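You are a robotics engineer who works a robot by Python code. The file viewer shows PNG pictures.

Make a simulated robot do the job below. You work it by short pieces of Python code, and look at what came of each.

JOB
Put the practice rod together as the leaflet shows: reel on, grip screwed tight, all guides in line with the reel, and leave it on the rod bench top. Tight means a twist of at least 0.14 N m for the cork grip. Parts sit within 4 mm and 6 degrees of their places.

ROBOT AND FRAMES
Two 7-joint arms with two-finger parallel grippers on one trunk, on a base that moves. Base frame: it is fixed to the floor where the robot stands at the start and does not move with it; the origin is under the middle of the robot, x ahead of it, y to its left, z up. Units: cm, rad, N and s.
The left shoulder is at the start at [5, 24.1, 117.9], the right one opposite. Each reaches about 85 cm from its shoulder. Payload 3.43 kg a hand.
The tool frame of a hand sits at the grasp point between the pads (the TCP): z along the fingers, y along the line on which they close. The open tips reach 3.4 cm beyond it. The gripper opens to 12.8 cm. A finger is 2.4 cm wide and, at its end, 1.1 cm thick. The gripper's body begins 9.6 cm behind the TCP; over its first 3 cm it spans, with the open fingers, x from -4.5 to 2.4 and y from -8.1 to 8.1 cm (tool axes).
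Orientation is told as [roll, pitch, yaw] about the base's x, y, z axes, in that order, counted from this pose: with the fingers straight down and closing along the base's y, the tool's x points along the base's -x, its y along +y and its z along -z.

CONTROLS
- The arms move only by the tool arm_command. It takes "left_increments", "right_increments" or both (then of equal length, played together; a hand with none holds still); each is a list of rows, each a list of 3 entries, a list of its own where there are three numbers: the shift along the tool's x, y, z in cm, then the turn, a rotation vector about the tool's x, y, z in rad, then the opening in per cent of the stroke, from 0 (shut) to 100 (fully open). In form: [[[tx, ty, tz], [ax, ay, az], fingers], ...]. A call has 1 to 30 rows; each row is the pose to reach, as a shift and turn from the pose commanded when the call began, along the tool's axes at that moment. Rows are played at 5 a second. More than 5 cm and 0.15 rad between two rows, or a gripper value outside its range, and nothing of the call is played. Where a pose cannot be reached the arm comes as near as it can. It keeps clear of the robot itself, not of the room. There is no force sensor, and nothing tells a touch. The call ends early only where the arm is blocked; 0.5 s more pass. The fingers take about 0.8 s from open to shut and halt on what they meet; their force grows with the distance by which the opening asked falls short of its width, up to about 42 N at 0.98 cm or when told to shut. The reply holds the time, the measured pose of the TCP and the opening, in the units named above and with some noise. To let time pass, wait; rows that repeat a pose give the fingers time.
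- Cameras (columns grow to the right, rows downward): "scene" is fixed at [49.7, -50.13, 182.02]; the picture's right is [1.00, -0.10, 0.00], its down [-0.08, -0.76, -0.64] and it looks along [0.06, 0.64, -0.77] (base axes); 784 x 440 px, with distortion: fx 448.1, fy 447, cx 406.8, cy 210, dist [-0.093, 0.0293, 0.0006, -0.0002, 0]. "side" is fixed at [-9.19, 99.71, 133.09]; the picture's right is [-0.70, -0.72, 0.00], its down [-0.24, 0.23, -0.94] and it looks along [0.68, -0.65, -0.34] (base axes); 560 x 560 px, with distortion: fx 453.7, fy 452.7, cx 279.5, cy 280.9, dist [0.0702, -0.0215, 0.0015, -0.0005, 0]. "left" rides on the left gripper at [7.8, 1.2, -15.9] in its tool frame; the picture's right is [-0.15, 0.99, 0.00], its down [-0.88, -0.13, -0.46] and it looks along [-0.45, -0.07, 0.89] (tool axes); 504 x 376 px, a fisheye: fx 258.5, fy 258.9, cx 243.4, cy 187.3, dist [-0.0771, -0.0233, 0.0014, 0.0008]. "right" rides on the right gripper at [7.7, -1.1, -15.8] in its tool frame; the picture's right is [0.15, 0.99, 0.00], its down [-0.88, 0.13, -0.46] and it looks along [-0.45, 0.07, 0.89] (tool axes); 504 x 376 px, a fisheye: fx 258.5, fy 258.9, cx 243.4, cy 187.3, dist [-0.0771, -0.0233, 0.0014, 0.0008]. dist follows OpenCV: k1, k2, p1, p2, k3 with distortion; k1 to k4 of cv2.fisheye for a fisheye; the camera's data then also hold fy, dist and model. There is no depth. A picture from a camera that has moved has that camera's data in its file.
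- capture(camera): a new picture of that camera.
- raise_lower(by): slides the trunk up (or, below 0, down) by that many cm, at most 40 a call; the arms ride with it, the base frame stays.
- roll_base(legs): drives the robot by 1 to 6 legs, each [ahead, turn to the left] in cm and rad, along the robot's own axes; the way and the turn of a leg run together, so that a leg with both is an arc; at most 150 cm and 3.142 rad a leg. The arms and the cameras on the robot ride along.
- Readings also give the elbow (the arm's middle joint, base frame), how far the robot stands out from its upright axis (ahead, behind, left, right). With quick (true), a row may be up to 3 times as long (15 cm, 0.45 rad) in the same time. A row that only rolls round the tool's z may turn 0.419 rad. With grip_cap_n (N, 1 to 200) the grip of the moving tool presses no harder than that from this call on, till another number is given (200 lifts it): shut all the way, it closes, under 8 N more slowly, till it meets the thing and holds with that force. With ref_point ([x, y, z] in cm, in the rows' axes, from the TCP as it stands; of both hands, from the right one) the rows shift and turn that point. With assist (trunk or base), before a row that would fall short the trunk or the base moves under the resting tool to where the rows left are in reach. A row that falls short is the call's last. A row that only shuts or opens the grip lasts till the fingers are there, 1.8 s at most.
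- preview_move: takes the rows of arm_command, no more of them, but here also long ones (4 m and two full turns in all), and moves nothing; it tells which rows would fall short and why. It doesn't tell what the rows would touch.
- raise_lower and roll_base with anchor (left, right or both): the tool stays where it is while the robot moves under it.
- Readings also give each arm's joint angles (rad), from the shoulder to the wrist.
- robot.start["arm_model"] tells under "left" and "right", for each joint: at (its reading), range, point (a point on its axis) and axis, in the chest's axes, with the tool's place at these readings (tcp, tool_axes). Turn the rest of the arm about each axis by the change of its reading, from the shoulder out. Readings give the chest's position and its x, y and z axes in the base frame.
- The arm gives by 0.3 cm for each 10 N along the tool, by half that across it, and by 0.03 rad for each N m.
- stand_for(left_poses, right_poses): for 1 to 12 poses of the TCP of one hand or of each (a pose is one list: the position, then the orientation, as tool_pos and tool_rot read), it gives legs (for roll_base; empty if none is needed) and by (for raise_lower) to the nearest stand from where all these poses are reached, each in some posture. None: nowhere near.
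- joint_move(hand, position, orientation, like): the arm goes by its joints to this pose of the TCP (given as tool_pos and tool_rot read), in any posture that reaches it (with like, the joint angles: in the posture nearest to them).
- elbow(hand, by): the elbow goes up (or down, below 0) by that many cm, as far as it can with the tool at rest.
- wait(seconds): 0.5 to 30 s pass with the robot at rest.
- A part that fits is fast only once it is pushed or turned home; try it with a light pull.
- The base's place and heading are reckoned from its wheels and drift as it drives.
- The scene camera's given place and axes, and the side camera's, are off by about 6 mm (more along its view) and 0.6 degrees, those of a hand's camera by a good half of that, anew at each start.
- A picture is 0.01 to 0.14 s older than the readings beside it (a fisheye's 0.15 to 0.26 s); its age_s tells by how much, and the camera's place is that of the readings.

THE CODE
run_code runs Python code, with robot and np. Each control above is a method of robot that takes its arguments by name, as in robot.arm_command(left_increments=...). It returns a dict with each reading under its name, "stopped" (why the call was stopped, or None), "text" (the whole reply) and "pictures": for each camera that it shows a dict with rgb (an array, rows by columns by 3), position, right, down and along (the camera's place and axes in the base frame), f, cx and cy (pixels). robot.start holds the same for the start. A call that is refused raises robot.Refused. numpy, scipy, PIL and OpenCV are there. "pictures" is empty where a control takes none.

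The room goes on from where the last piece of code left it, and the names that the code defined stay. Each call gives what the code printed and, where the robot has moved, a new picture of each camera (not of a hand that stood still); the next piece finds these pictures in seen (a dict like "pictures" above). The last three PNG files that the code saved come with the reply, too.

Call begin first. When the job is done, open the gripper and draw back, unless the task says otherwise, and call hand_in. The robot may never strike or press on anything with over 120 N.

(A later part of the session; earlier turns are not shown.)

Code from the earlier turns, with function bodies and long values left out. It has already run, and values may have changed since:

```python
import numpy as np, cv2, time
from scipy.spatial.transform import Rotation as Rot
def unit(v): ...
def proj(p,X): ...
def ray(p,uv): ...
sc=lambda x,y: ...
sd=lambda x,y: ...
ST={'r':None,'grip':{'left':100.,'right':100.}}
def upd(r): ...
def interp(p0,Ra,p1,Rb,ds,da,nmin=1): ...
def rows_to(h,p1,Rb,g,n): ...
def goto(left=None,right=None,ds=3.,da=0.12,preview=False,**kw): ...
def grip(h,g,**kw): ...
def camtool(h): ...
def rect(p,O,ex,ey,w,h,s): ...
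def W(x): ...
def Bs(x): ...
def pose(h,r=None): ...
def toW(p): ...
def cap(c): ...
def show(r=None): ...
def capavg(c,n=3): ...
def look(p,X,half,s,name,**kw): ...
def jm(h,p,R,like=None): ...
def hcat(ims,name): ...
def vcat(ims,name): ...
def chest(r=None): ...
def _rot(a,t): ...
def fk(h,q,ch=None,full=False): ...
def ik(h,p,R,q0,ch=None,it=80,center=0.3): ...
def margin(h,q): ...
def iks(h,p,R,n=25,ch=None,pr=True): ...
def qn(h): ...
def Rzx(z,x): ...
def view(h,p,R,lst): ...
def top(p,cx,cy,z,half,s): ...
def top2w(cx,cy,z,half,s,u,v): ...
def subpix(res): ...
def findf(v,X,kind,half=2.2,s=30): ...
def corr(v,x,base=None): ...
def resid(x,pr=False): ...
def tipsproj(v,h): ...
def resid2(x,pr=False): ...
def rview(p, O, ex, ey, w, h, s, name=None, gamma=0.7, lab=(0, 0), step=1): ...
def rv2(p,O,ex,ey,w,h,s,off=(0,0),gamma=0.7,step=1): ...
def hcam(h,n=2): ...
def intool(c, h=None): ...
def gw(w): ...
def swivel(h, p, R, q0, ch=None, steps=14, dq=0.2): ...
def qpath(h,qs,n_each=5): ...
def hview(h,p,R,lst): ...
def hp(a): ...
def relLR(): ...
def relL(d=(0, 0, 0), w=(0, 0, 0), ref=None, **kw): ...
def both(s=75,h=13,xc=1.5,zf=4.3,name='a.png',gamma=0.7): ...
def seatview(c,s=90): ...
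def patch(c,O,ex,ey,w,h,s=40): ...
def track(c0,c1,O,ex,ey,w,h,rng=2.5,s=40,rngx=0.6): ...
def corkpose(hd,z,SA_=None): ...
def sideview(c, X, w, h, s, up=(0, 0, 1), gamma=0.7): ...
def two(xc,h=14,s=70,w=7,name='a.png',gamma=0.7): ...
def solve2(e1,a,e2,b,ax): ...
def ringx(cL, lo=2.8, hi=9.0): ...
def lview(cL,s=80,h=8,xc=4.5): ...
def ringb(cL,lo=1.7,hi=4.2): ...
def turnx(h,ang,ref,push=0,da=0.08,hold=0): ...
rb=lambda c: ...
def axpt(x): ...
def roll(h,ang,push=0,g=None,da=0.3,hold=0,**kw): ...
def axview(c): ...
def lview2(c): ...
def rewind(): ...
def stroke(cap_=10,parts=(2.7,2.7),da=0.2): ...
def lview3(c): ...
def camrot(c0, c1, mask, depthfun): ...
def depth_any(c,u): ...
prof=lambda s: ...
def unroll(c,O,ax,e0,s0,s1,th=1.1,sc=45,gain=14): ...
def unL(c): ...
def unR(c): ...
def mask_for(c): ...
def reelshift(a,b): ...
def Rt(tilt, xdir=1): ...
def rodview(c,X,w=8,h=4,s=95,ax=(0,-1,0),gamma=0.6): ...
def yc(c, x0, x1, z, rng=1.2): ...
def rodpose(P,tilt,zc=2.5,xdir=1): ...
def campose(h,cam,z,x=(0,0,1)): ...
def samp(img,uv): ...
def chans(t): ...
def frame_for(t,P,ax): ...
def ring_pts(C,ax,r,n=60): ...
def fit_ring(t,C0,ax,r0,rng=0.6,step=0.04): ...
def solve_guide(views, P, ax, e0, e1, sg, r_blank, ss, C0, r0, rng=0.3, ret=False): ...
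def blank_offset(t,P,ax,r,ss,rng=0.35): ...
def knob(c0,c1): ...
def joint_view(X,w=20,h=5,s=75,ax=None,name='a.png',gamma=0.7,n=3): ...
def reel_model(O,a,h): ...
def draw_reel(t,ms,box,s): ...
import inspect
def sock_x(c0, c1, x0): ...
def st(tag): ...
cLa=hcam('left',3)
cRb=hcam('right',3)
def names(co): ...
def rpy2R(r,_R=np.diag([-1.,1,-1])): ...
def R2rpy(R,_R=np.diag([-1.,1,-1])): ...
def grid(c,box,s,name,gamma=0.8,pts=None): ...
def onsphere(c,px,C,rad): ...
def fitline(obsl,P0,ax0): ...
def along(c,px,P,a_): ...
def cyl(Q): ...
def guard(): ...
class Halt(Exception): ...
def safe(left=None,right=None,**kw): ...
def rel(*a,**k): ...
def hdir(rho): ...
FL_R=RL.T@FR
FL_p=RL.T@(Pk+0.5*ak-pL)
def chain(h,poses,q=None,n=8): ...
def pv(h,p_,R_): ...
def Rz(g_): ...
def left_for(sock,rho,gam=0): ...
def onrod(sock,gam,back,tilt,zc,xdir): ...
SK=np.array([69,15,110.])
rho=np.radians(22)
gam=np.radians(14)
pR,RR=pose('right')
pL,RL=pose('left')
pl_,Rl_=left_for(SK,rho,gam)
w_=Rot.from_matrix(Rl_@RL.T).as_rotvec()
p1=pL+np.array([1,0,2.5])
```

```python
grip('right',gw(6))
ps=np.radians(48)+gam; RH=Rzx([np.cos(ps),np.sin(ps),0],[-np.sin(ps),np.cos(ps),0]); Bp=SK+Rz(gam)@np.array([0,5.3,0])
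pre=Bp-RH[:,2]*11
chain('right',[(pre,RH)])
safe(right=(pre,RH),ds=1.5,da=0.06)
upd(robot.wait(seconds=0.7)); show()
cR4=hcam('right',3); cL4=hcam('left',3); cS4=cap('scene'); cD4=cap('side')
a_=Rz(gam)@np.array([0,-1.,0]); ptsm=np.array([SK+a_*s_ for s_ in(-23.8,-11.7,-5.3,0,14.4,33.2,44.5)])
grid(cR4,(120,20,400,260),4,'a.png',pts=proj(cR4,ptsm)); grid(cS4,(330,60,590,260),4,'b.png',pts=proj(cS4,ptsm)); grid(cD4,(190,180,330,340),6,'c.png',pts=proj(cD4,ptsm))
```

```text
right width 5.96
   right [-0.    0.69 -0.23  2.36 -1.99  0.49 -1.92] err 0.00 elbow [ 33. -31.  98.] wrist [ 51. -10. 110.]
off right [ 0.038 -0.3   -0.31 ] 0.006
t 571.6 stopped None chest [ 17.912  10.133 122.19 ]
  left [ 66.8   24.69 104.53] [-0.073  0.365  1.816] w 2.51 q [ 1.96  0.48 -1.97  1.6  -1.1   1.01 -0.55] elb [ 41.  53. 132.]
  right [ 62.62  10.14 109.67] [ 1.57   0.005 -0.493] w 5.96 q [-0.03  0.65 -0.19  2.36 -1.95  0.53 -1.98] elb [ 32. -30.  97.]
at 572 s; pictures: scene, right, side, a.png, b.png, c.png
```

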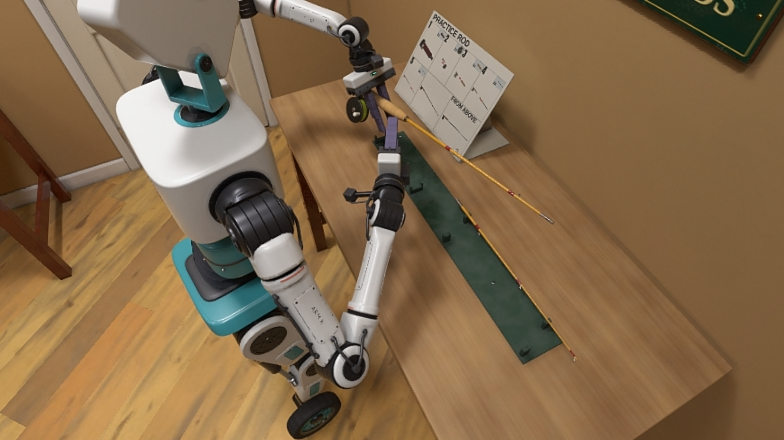

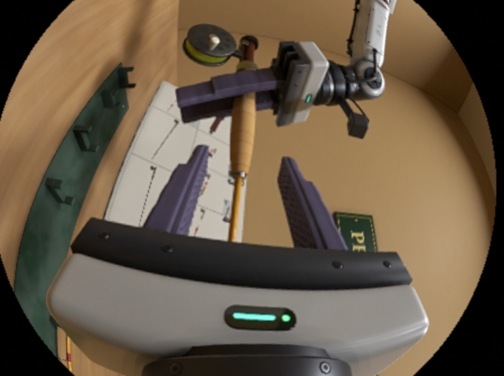

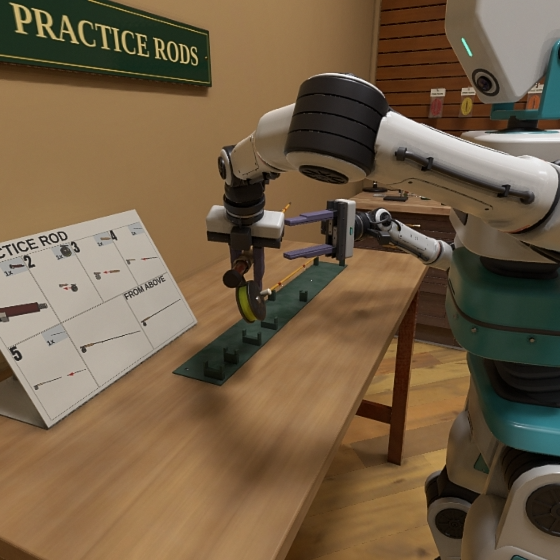

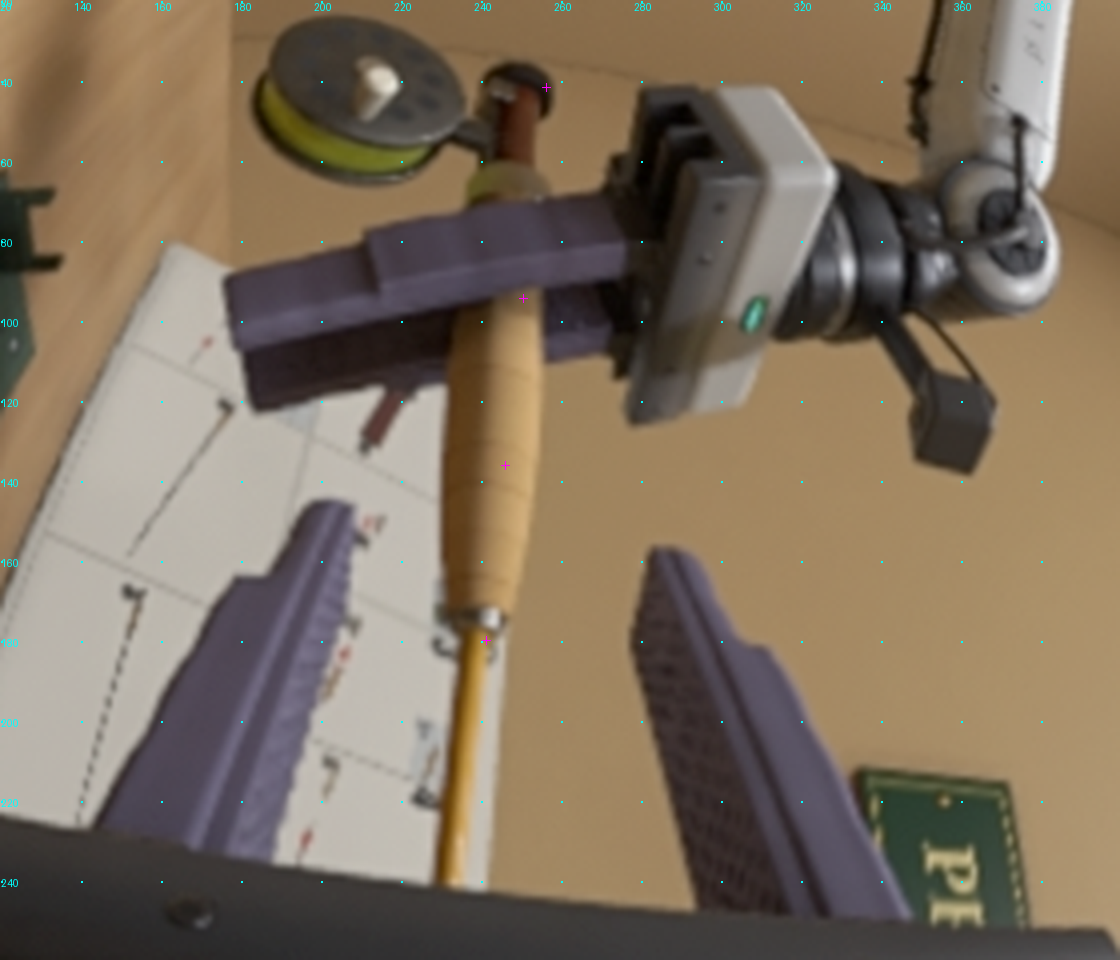

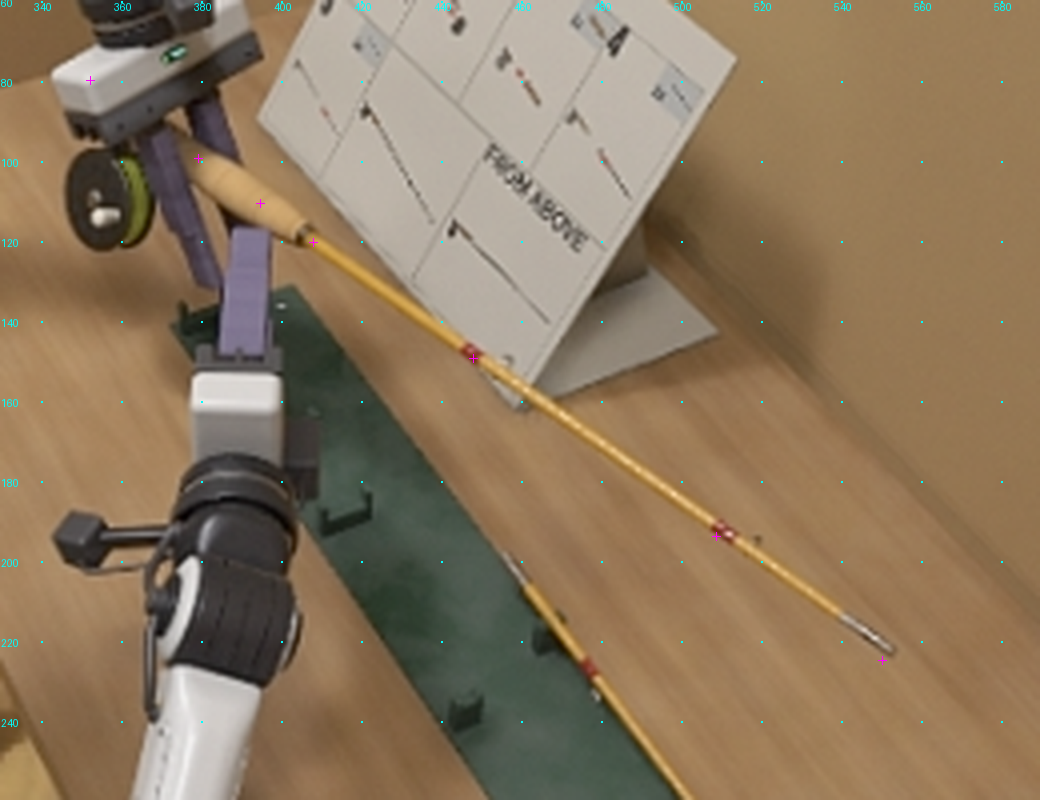

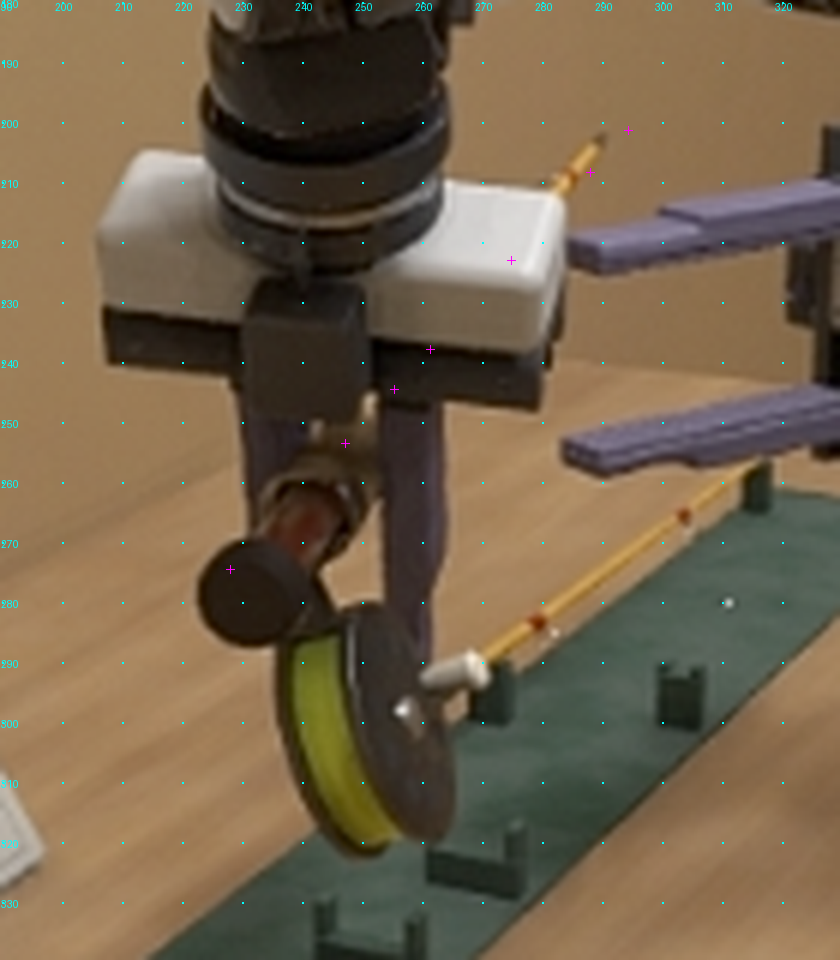

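```python
obsl=[(cR4,(238.3,176),1),(cR4,(242,140),1),(cR4,(245,100),1),(cR4,(246.7,65),1),(cR4,(231.5,240),1),
      (cL4,(213,2),1),(cL4,(213.5,13),1),(cL4,(220,63),1),(cL4,(229.5,139),1),(cL4,(237,196),1),
      (cS4,(406,118),0.3),(cS4,(447,147),0.3),(cS4,(510.5,192),0.3),(cS4,(552.5,222),0.3)]
Pk,ak,res=fitline(obsl,SK,a_); print(Pk,ak,np.round(res,2))
sR=along(cR4,(238.3,176.5),Pk,ak); sL=along(cL4,(213.5,11),Pk,ak); print(sR,sL)
SK2=Pk+ak*(sR+sL)/2; Bp=SK2-ak*5.3; print('socket',SK2,'belly',Bp)
r_=upd(robot.elbow(hand='right',by=9)); print(r_['stopped']); show()
zH=np.array([np.cos(ps),np.sin(ps),0]); up=np.cross(ak,zH); up=unit(up*np.sign(up[2])); RH=np.c_[np.cross(up,zH),up,zH]; print(RH)
safe(right=(Bp-RH[:,2]*6.5,RH),ds=1.0)
safe(right=(Bp-RH[:,2]*1.8,RH),ds=0.8)
upd(robot.wait(seconds=0.7)); show()
cR5=hcam('right',3); cL5=hcam('left',3)
grid(cR5,(120,0,400,260),4,'a.png'); grid(cL5,(100,0,400,260),4,'b.png',pts=proj(cL5,np.array([SK2,Bp])))
```

```text
[ 68.982  15.    109.624] [ 0.253 -0.967  0.026] [-0.04 -0.12 -0.07  0.13  0.11  0.   -0.04  0.01  0.02  0.03 -0.12 -0.06  0.01  0.05]
-0.2779214391361891 0.15937655072318196
socket [ 68.967  15.057 109.623] belly [ 67.628  20.184 109.485]
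None
t 572.9 stopped None chest [ 17.912  10.133 122.24 ]
  left [ 66.8   24.69 104.56] [-0.073  0.365  1.816] w 2.51 q [ 1.96  0.48 -1.97  1.6  -1.1   1.01 -0.55] elb [ 42.  53. 132.]
  right [ 62.6   10.15 109.69] [ 1.572  0.005 -0.493] w 5.96 q [ 0.17  1.02 -0.53  2.36 -2.48  0.18 -1.26] elb [ 37. -37. 106.]
[[-0.882 -0.034  0.469]
 [ 0.469  0.018  0.883]
 [-0.038  0.999  0.   ]]
off right [-0.042  0.316  0.255] 0.006
t 576.6 stopped None chest [ 17.912  10.133 122.23 ]
  left [ 66.8   24.69 104.53] [-0.073  0.365  1.816] w 2.51 q [ 1.96  0.48 -1.97  1.6  -1.1   1.01 -0.55] elb [ 42.  53. 132.]
  right [ 66.75  18.37 109.44] [ 1.568 -0.043 -0.489] w 5.96 q [ 0.43  0.66 -0.7   2.15 -2.52  0.38 -1.41] elb [ 43. -28. 100.]
at 577 s; pictures: scene, right, side, a.png, b.png
```

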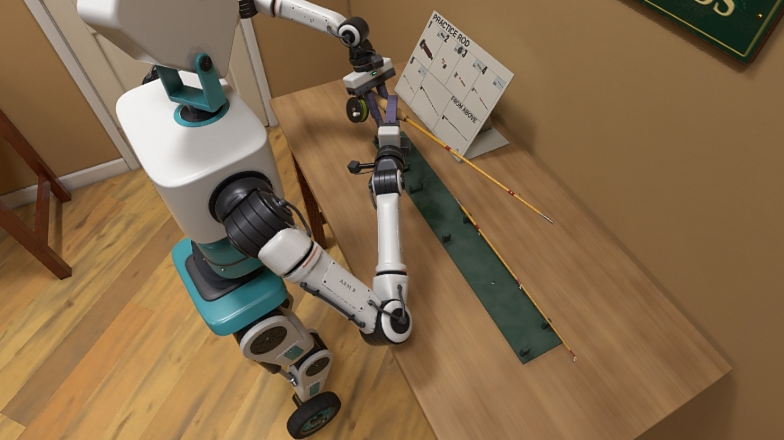

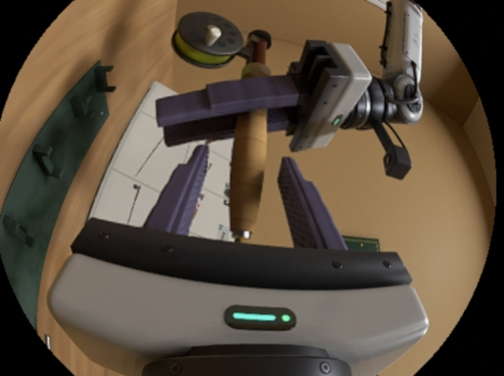

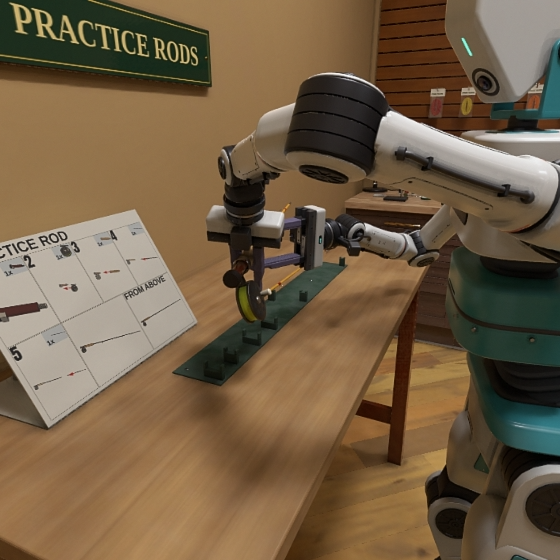

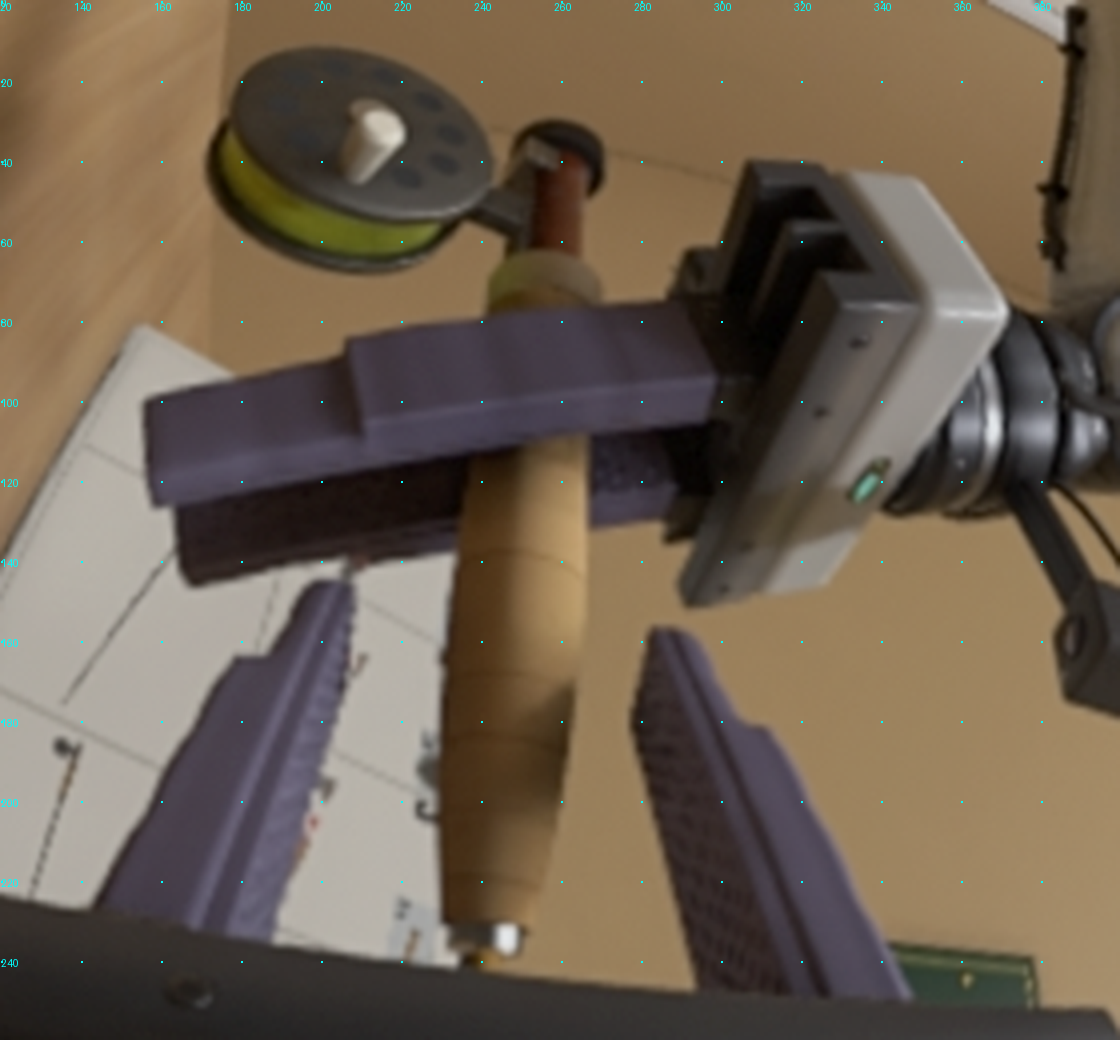

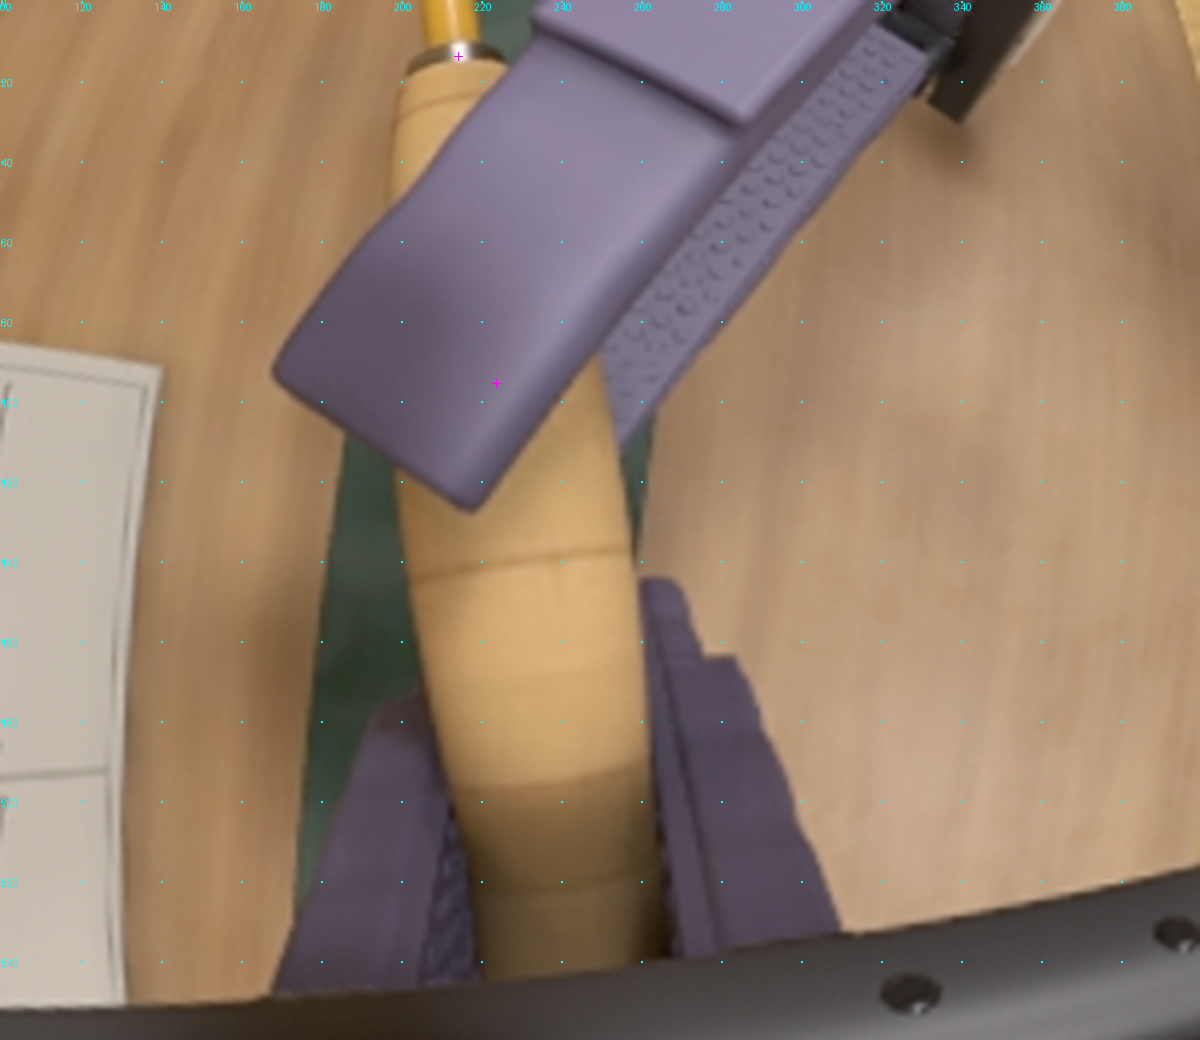

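```python
def on_vplane(c,px,P,a_):
    n_=unit(np.cross(a_,[0,0,1.])); r_=np.ravel(ray(c,px)); return c['position']+r_*((P-c['position'])@n_)/(r_@n_)
pt,Rt_=cR5['tool']
for px in((241.5,232),(244,200),(247.3,170),(250,140),(252,115),(255.5,68),(259.5,48)):
    Q=on_vplane(cR5,px,Pk,ak); print(px,(Rt_.T@(Q-pt)).round(2),round((SK2-Q)@ak,1))
```

```text
(241.5, 232) [-3.29  0.32 -1.59] 0.5
(244, 200) [-1.64  0.27  0.21] 2.9
(247.3, 170) [0.04 0.29 2.03] 5.4
(250, 140) [1.91 0.26 4.05] 8.1
(252, 115) [3.69 0.21 5.98] 10.8
(255.5, 68) [ 8.    0.08 10.65] 17.1
(259.5, 48) [10.55  0.29 13.42] 20.9
at 577 s; pictures: none, as the robot has not moved
```

```python
rel('right',d=[0.35,0.27,0.75],base=False,ds=0.5)
upd(robot.wait(seconds=0.5))
grip('right',gw(3.3)); grip('right',0,grip_cap_n=200)
upd(robot.wait(seconds=0.5)); show()
cR6=hcam('right',3)
grip('left',gw(3.3))
upd(robot.wait(seconds=1.0)); show()
cR7=hcam('right',3); cL7=hcam('left',3)
hcat([grid(cR6,(150,0,350,260),3.5,None),grid(cR7,(150,0,350,260),3.5,None)],'a.png'); grid(cL7,(100,0,400,260),3,'b.png')
```

```text
right width 3.26
right width 2.55
t 580.8 stopped None chest [ 17.912  10.133 122.23 ]
  left [ 66.81  24.7  104.54] [-0.075  0.365  1.816] w 2.51 q [ 1.96  0.48 -1.97  1.6  -1.1   1.01 -0.55] elb [ 42.  53. 132.]
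  right [ 67.    19.24 109.52] [ 1.566 -0.043 -0.489] w 2.55 q [ 0.44  0.64 -0.71  2.14 -2.52  0.4  -1.41] elb [ 43. -27.  99.]
left width 3.29
t 583.2 stopped None chest [ 17.912  10.133 122.23 ]
  left [ 66.82  24.69 104.53] [-0.073  0.365  1.816] w 3.29 q [ 1.96  0.48 -1.97  1.6  -1.1   1.01 -0.55] elb [ 42.  53. 132.]
  right [ 67.    19.24 109.49] [ 1.563 -0.045 -0.488] w 2.55 q [ 0.45  0.64 -0.71  2.14 -2.52  0.4  -1.41] elb [ 43. -27. 100.]
at 583 s; pictures: scene, right, left, side, a.png, b.png
```

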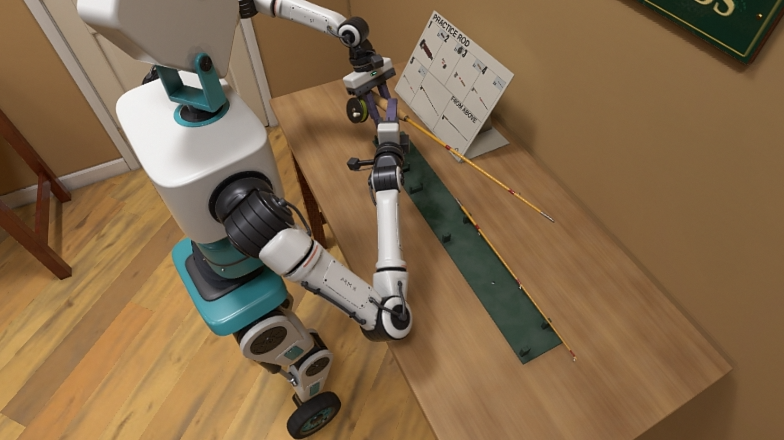

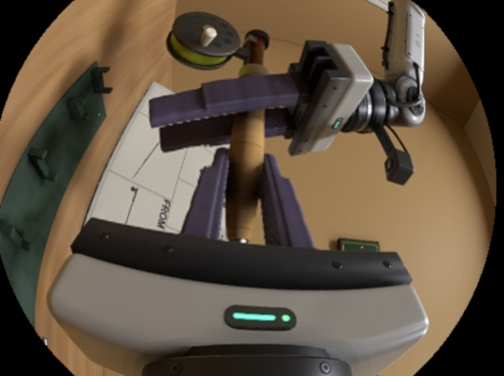

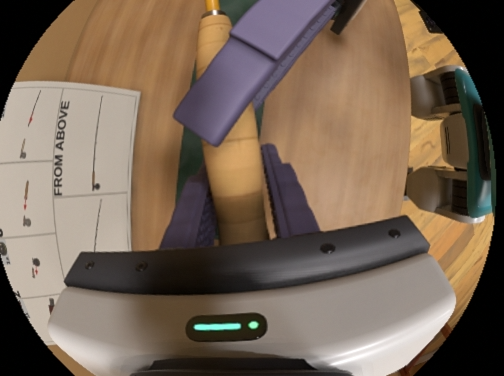

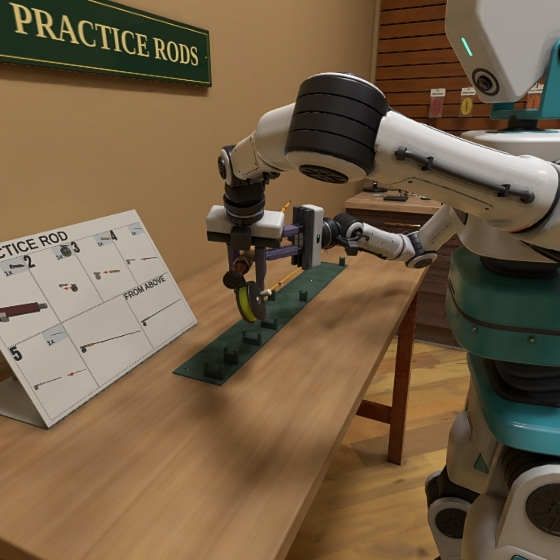

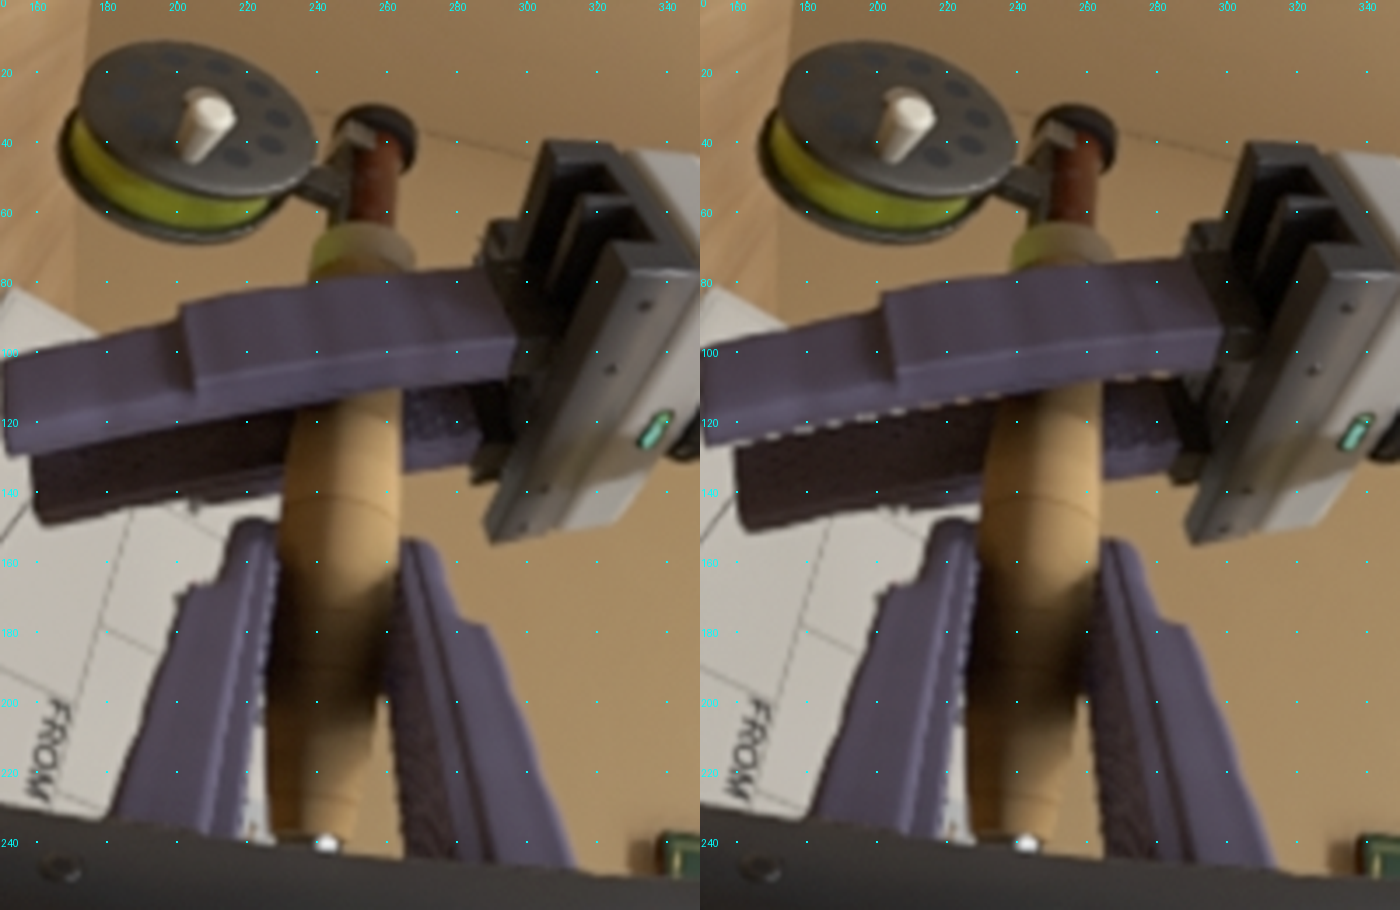

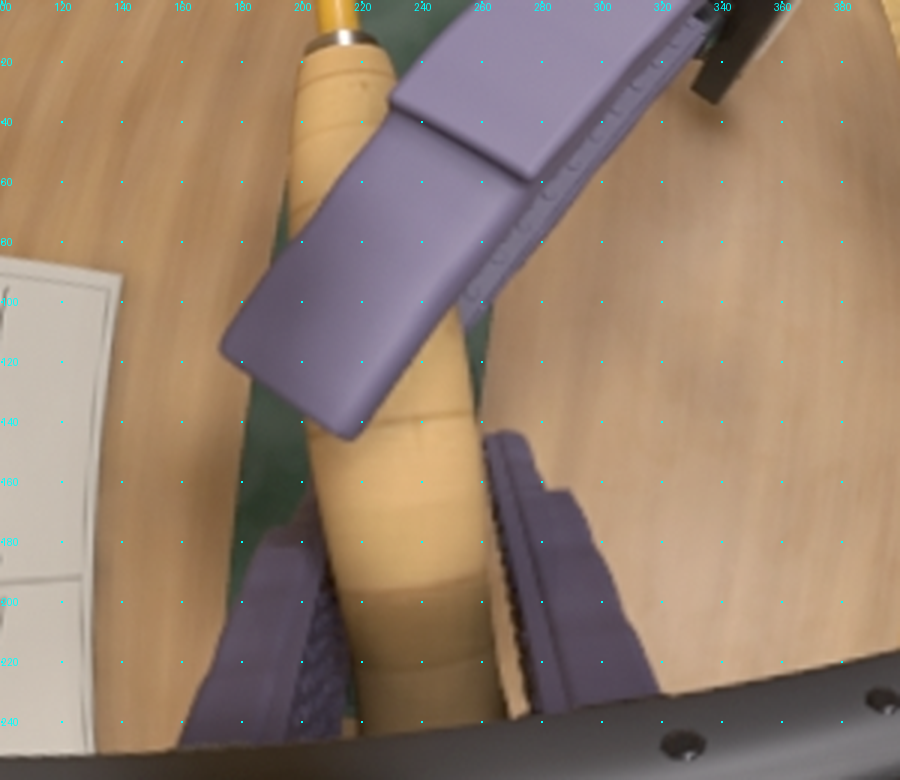

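```python
def rodframe(a_):
    dn=unit(np.array([0,0,-1.])+a_*a_[2]); rb=np.cross(dn,a_); rb*=np.sign(-rb[0]); return dn,rb
def onaxis(P,a_,tilt,zc,xdir):
    # a_: toward the tip; xdir=-1: tool x toward the tip, +1: toward the butt
    dn,rb=rodframe(a_); z_=np.cos(tilt)*dn+np.sin(tilt)*rb; x_=-xdir*a_; R_=np.c_[x_,np.cross(z_,x_),z_]; return np.array(P,float)-z_*zc,R_
print(np.round(onaxis([0,0,0],np.array([0,-1.,0]),-0.5,2,-1)[1]-Rt(-0.5,-1),6).any(),np.round(onaxis([0,0,0],np.array([0,-1.,0]),0.4,2,1)[1]-Rt(0.4,1),6).any())
Wp=SK2-ak*11.7
grip('left',gw(4.8))
pL,RL=pose('left'); print('waist in L',RL.T@(Wp-pL))
safe(left=(pL-RL[:,2]*7.5,RL),ds=1.2)
safe(left=onaxis(Wp,ak,np.radians(-2),2.33,-1),ds=1.0,da=0.06)
upd(robot.wait(seconds=0.5)); cL8=hcam('left',3)
for tl_ in(-18,-34,-50,-67):
    safe(left=onaxis(Wp,ak,np.radians(tl_),2.33,-1),ds=1.0,da=0.07)
upd(robot.wait(seconds=0.7)); show()
cL9=hcam('left',4); cR9=hcam('right',3)
hcat([grid(cLa,(180,0,370,260),3.8,None),grid(cL9,(180,0,370,260),3.8,None)],'a.png'); grid(cR9,(150,0,350,260),3.5,'b.png'); grid(cL8,(150,0,370,260),3.5,'c.png')
```

```text
False False
left width 4.78
waist in L [ 0.009  0.01  -5.148]
t 594.3 stopped None chest [ 17.877  10.125 122.23 ]
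  left [ 63.94  25.86 110.44] [-1.165  0.022  1.823] w 4.78 q [ 2.35  0.04 -2.29  2.29 -2.33  1.37  0.95] elb [ 40.  39. 144.]
  right [ 66.85  19.34 109.52] [ 1.563 -0.046 -0.489] w 2.55 q [ 0.44  0.64 -0.71  2.14 -2.52  0.4  -1.41] elb [ 43. -27.  99.]
at 594 s; pictures: scene, left, side, a.png, b.png, c.png
```

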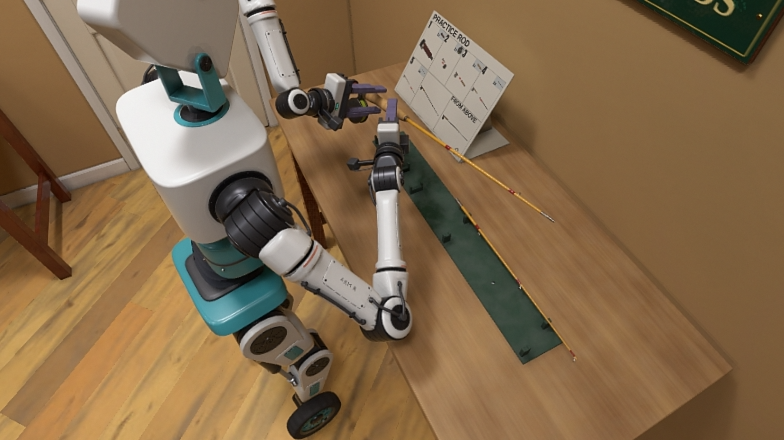

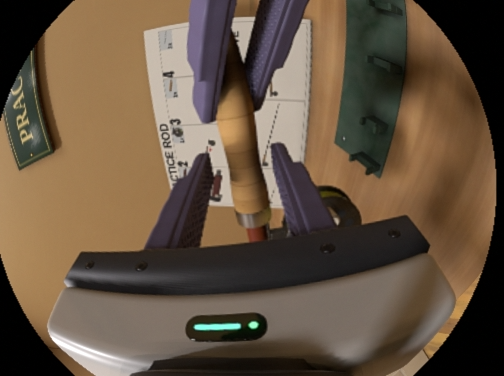

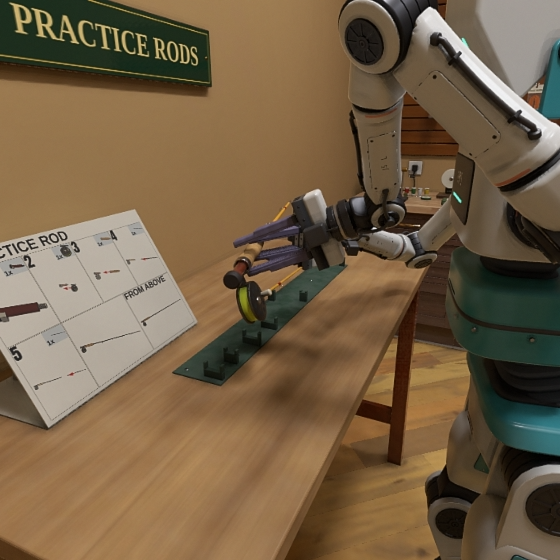

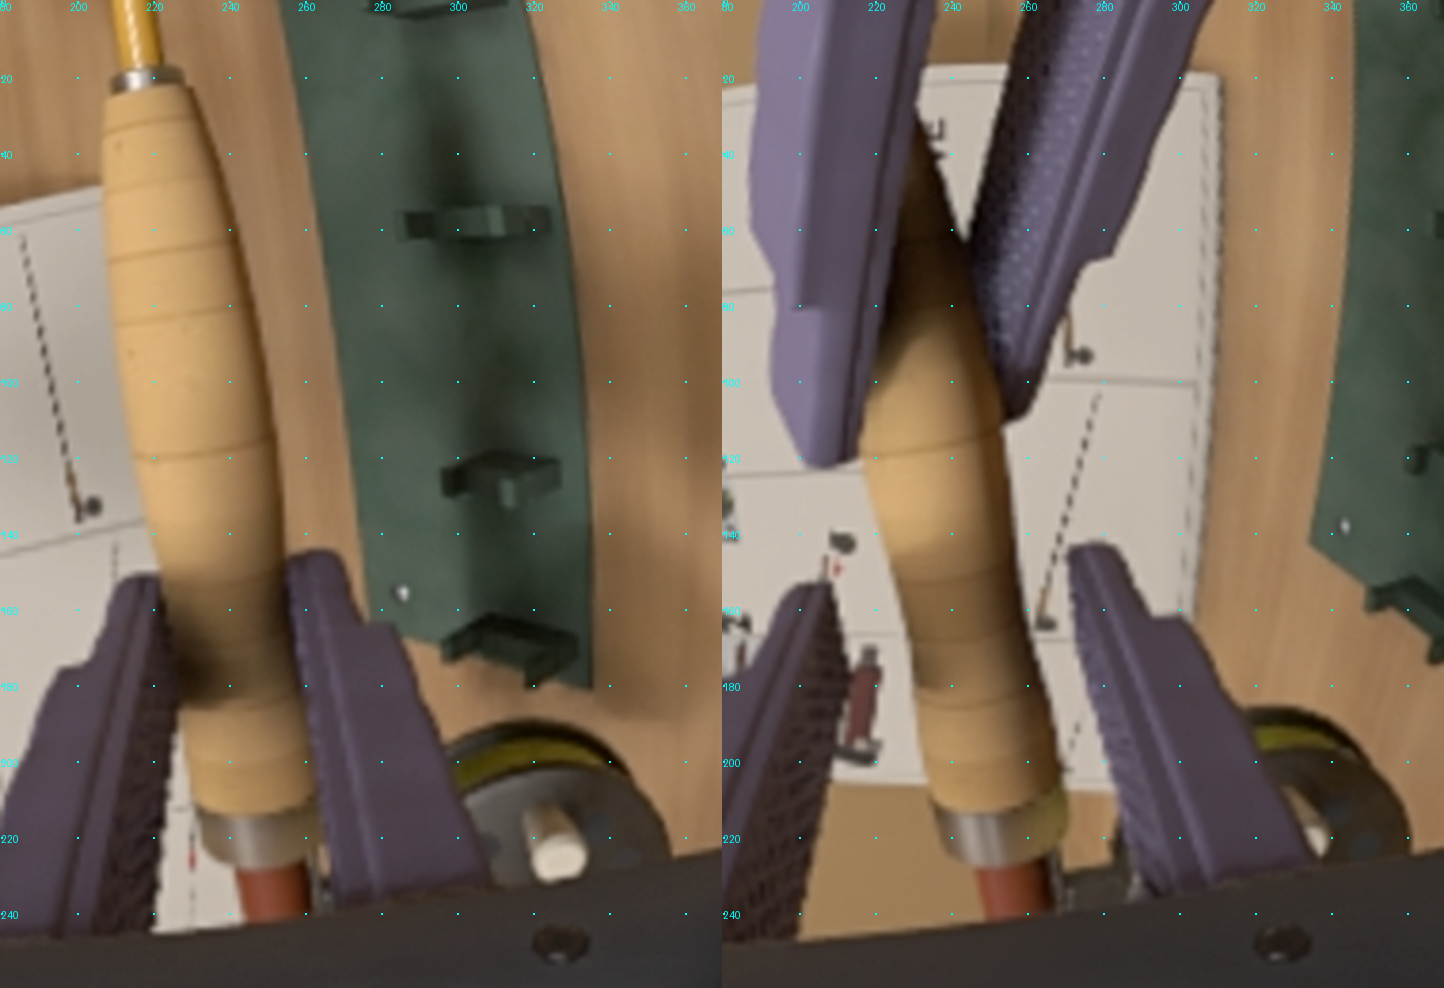

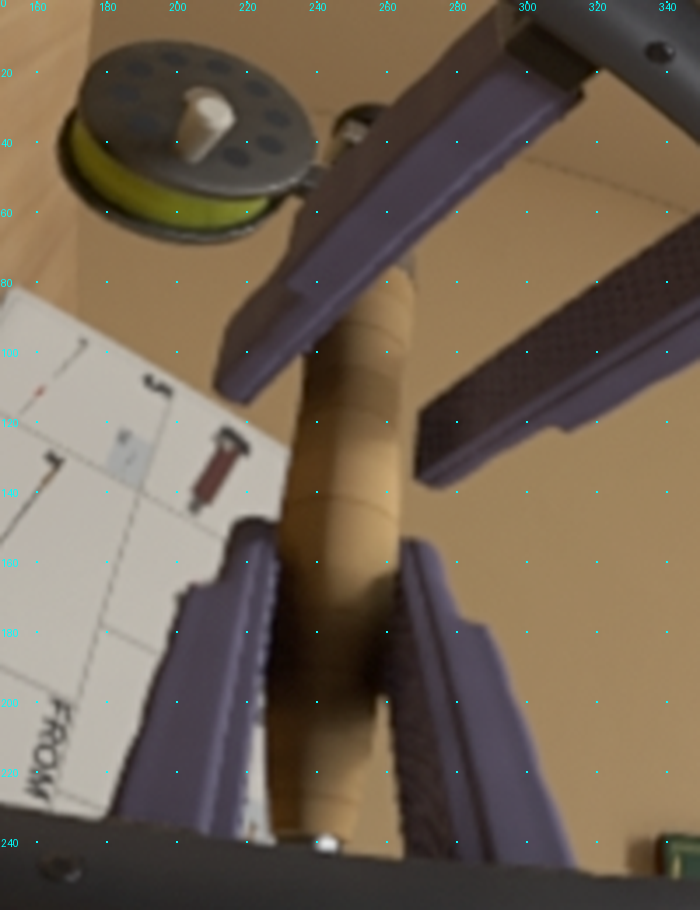

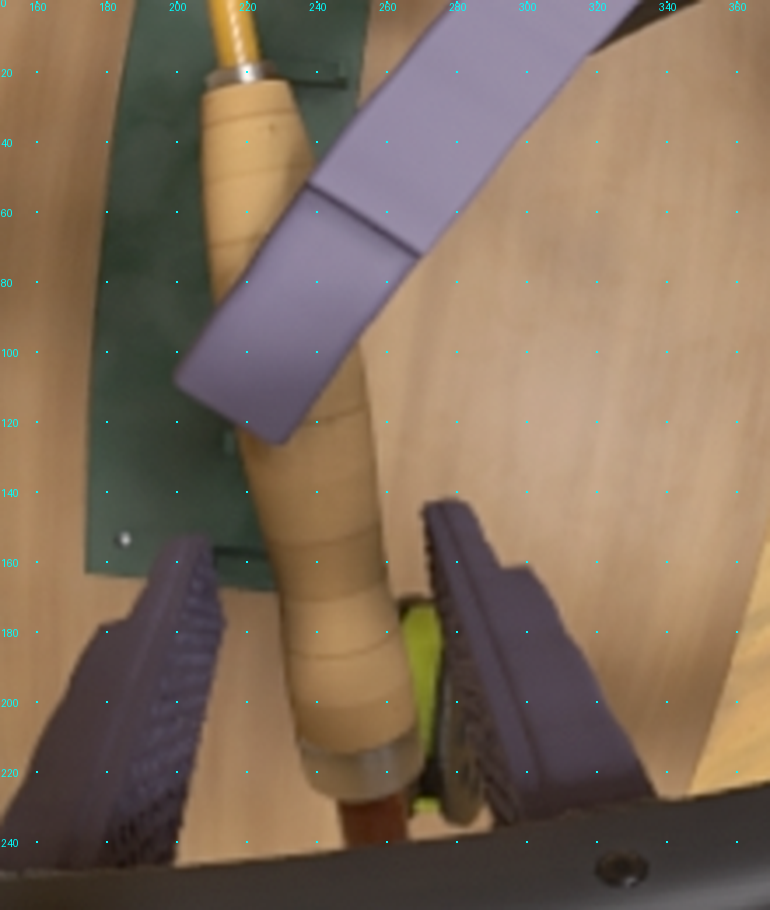

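```python
def uv(c,P,a_,s0,s1,w_,sc=90,gamma=0.7):
    Q=P+a_*(s0+s1)/2; d_,e_=frame_for(c,Q,a_); return rv2(c,Q,a_,e_,abs(s1-s0),w_,sc,gamma=gamma),d_,e_
pLa,RLa=cLa['tool']; Sa=pLa+RLa@np.array([11.7,0.04,2.33]); aa=RLa[:,0]
im1,d1,e1=uv(cLa,Sa,aa,-8,1,3.4,130); im2,d2,e2=uv(cL8,SK2,ak,-8,1,3.4,130)
pRb,RRb=cRb['tool']; im3,d3,e3=uv(cRb,Sa,aa,-8,1,3.4,130)
def ang(v_,a_):
    dn,rb=rodframe(a_); return np.degrees(np.arctan2(v_@rb,v_@dn))%360
for nm,c,d_,e_,P,a_ in(('La',cLa,d1,e1,Sa,aa),('L8',cL8,d2,e2,SK2,ak),('Rb',cRb,d3,e3,Sa,aa)): print(nm,'to camera',ang(-d_,a_).round(1),'e',ang(e_,a_).round(1),'dist',((P-c['position'])@d_).round(2))
vcat([im1,im2,im3],'a.png')
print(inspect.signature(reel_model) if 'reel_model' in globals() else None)
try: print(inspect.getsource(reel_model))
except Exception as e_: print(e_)
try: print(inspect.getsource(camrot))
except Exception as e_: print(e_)
```

```text
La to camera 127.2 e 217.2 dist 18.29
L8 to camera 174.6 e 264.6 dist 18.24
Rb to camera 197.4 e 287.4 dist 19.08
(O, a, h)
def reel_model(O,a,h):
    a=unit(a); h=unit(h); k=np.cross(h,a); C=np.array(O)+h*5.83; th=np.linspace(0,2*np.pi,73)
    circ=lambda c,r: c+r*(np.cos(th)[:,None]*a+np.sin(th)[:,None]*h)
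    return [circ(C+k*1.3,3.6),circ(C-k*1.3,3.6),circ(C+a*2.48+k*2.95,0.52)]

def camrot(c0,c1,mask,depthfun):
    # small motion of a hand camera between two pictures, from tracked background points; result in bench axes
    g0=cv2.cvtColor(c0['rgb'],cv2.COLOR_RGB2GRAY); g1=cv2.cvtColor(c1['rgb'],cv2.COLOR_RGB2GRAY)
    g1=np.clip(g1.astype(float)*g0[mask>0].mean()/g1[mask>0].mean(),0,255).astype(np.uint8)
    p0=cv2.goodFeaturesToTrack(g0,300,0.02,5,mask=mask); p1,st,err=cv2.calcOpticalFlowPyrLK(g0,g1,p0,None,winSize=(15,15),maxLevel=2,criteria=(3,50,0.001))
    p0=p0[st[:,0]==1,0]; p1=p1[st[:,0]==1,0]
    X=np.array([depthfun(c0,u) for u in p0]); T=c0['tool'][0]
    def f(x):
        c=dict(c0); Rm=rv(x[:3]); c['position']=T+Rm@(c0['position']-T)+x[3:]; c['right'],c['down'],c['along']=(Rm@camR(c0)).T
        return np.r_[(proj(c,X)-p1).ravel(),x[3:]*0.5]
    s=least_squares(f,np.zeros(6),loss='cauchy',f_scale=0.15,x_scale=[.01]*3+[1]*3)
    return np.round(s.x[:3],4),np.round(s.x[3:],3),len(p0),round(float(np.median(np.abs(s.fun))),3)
at 594 s; pictures: a.png
```

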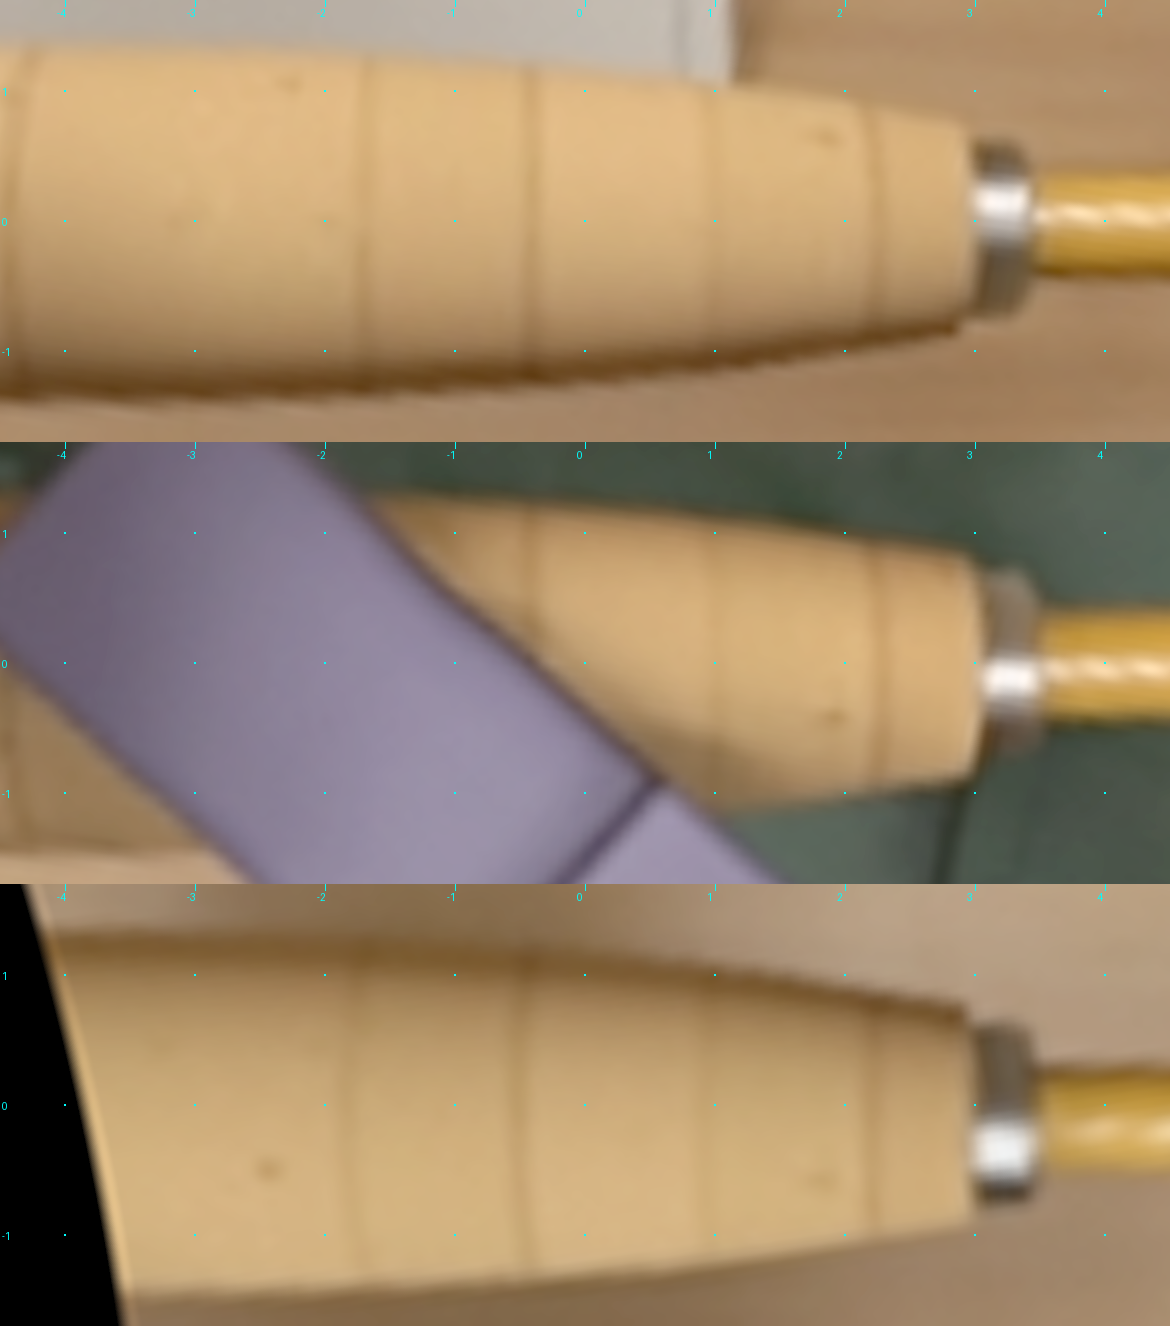

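```python
def reelpts(sock,a_,rho_,back=19.4):
    dn,rb=rodframe(a_); h_=np.cos(rho_)*dn+np.sin(rho_)*rb
    return reel_model(sock-a_*back,a_,h_)
def ov(c,box,sc,sock,a_,rho_,back=19.4):
    m_=reelpts(sock,a_,rho_,back); pts=np.r_[m_[0][::3],m_[1][::3],m_[2][::9],[sock-a_*b_ for b_ in(16.8,23.8)]]
    return grid(c,box,sc,None,gamma=0.6,pts=proj(c,pts))
hcat([ov(cR7,(160,5,275,85),7,SK2,ak,np.radians(22)),ov(cL8,(225,160,305,245),7,SK2,ak,np.radians(22))],'a.png')
hcat([ov(cLa,(225,175,370,250),5,Sa,aa,np.radians(40)),ov(cL9,(225,175,370,250),5,SK2,ak,np.radians(22))],'b.png')
```

```text
at 594 s; pictures: a.png, b.png
```

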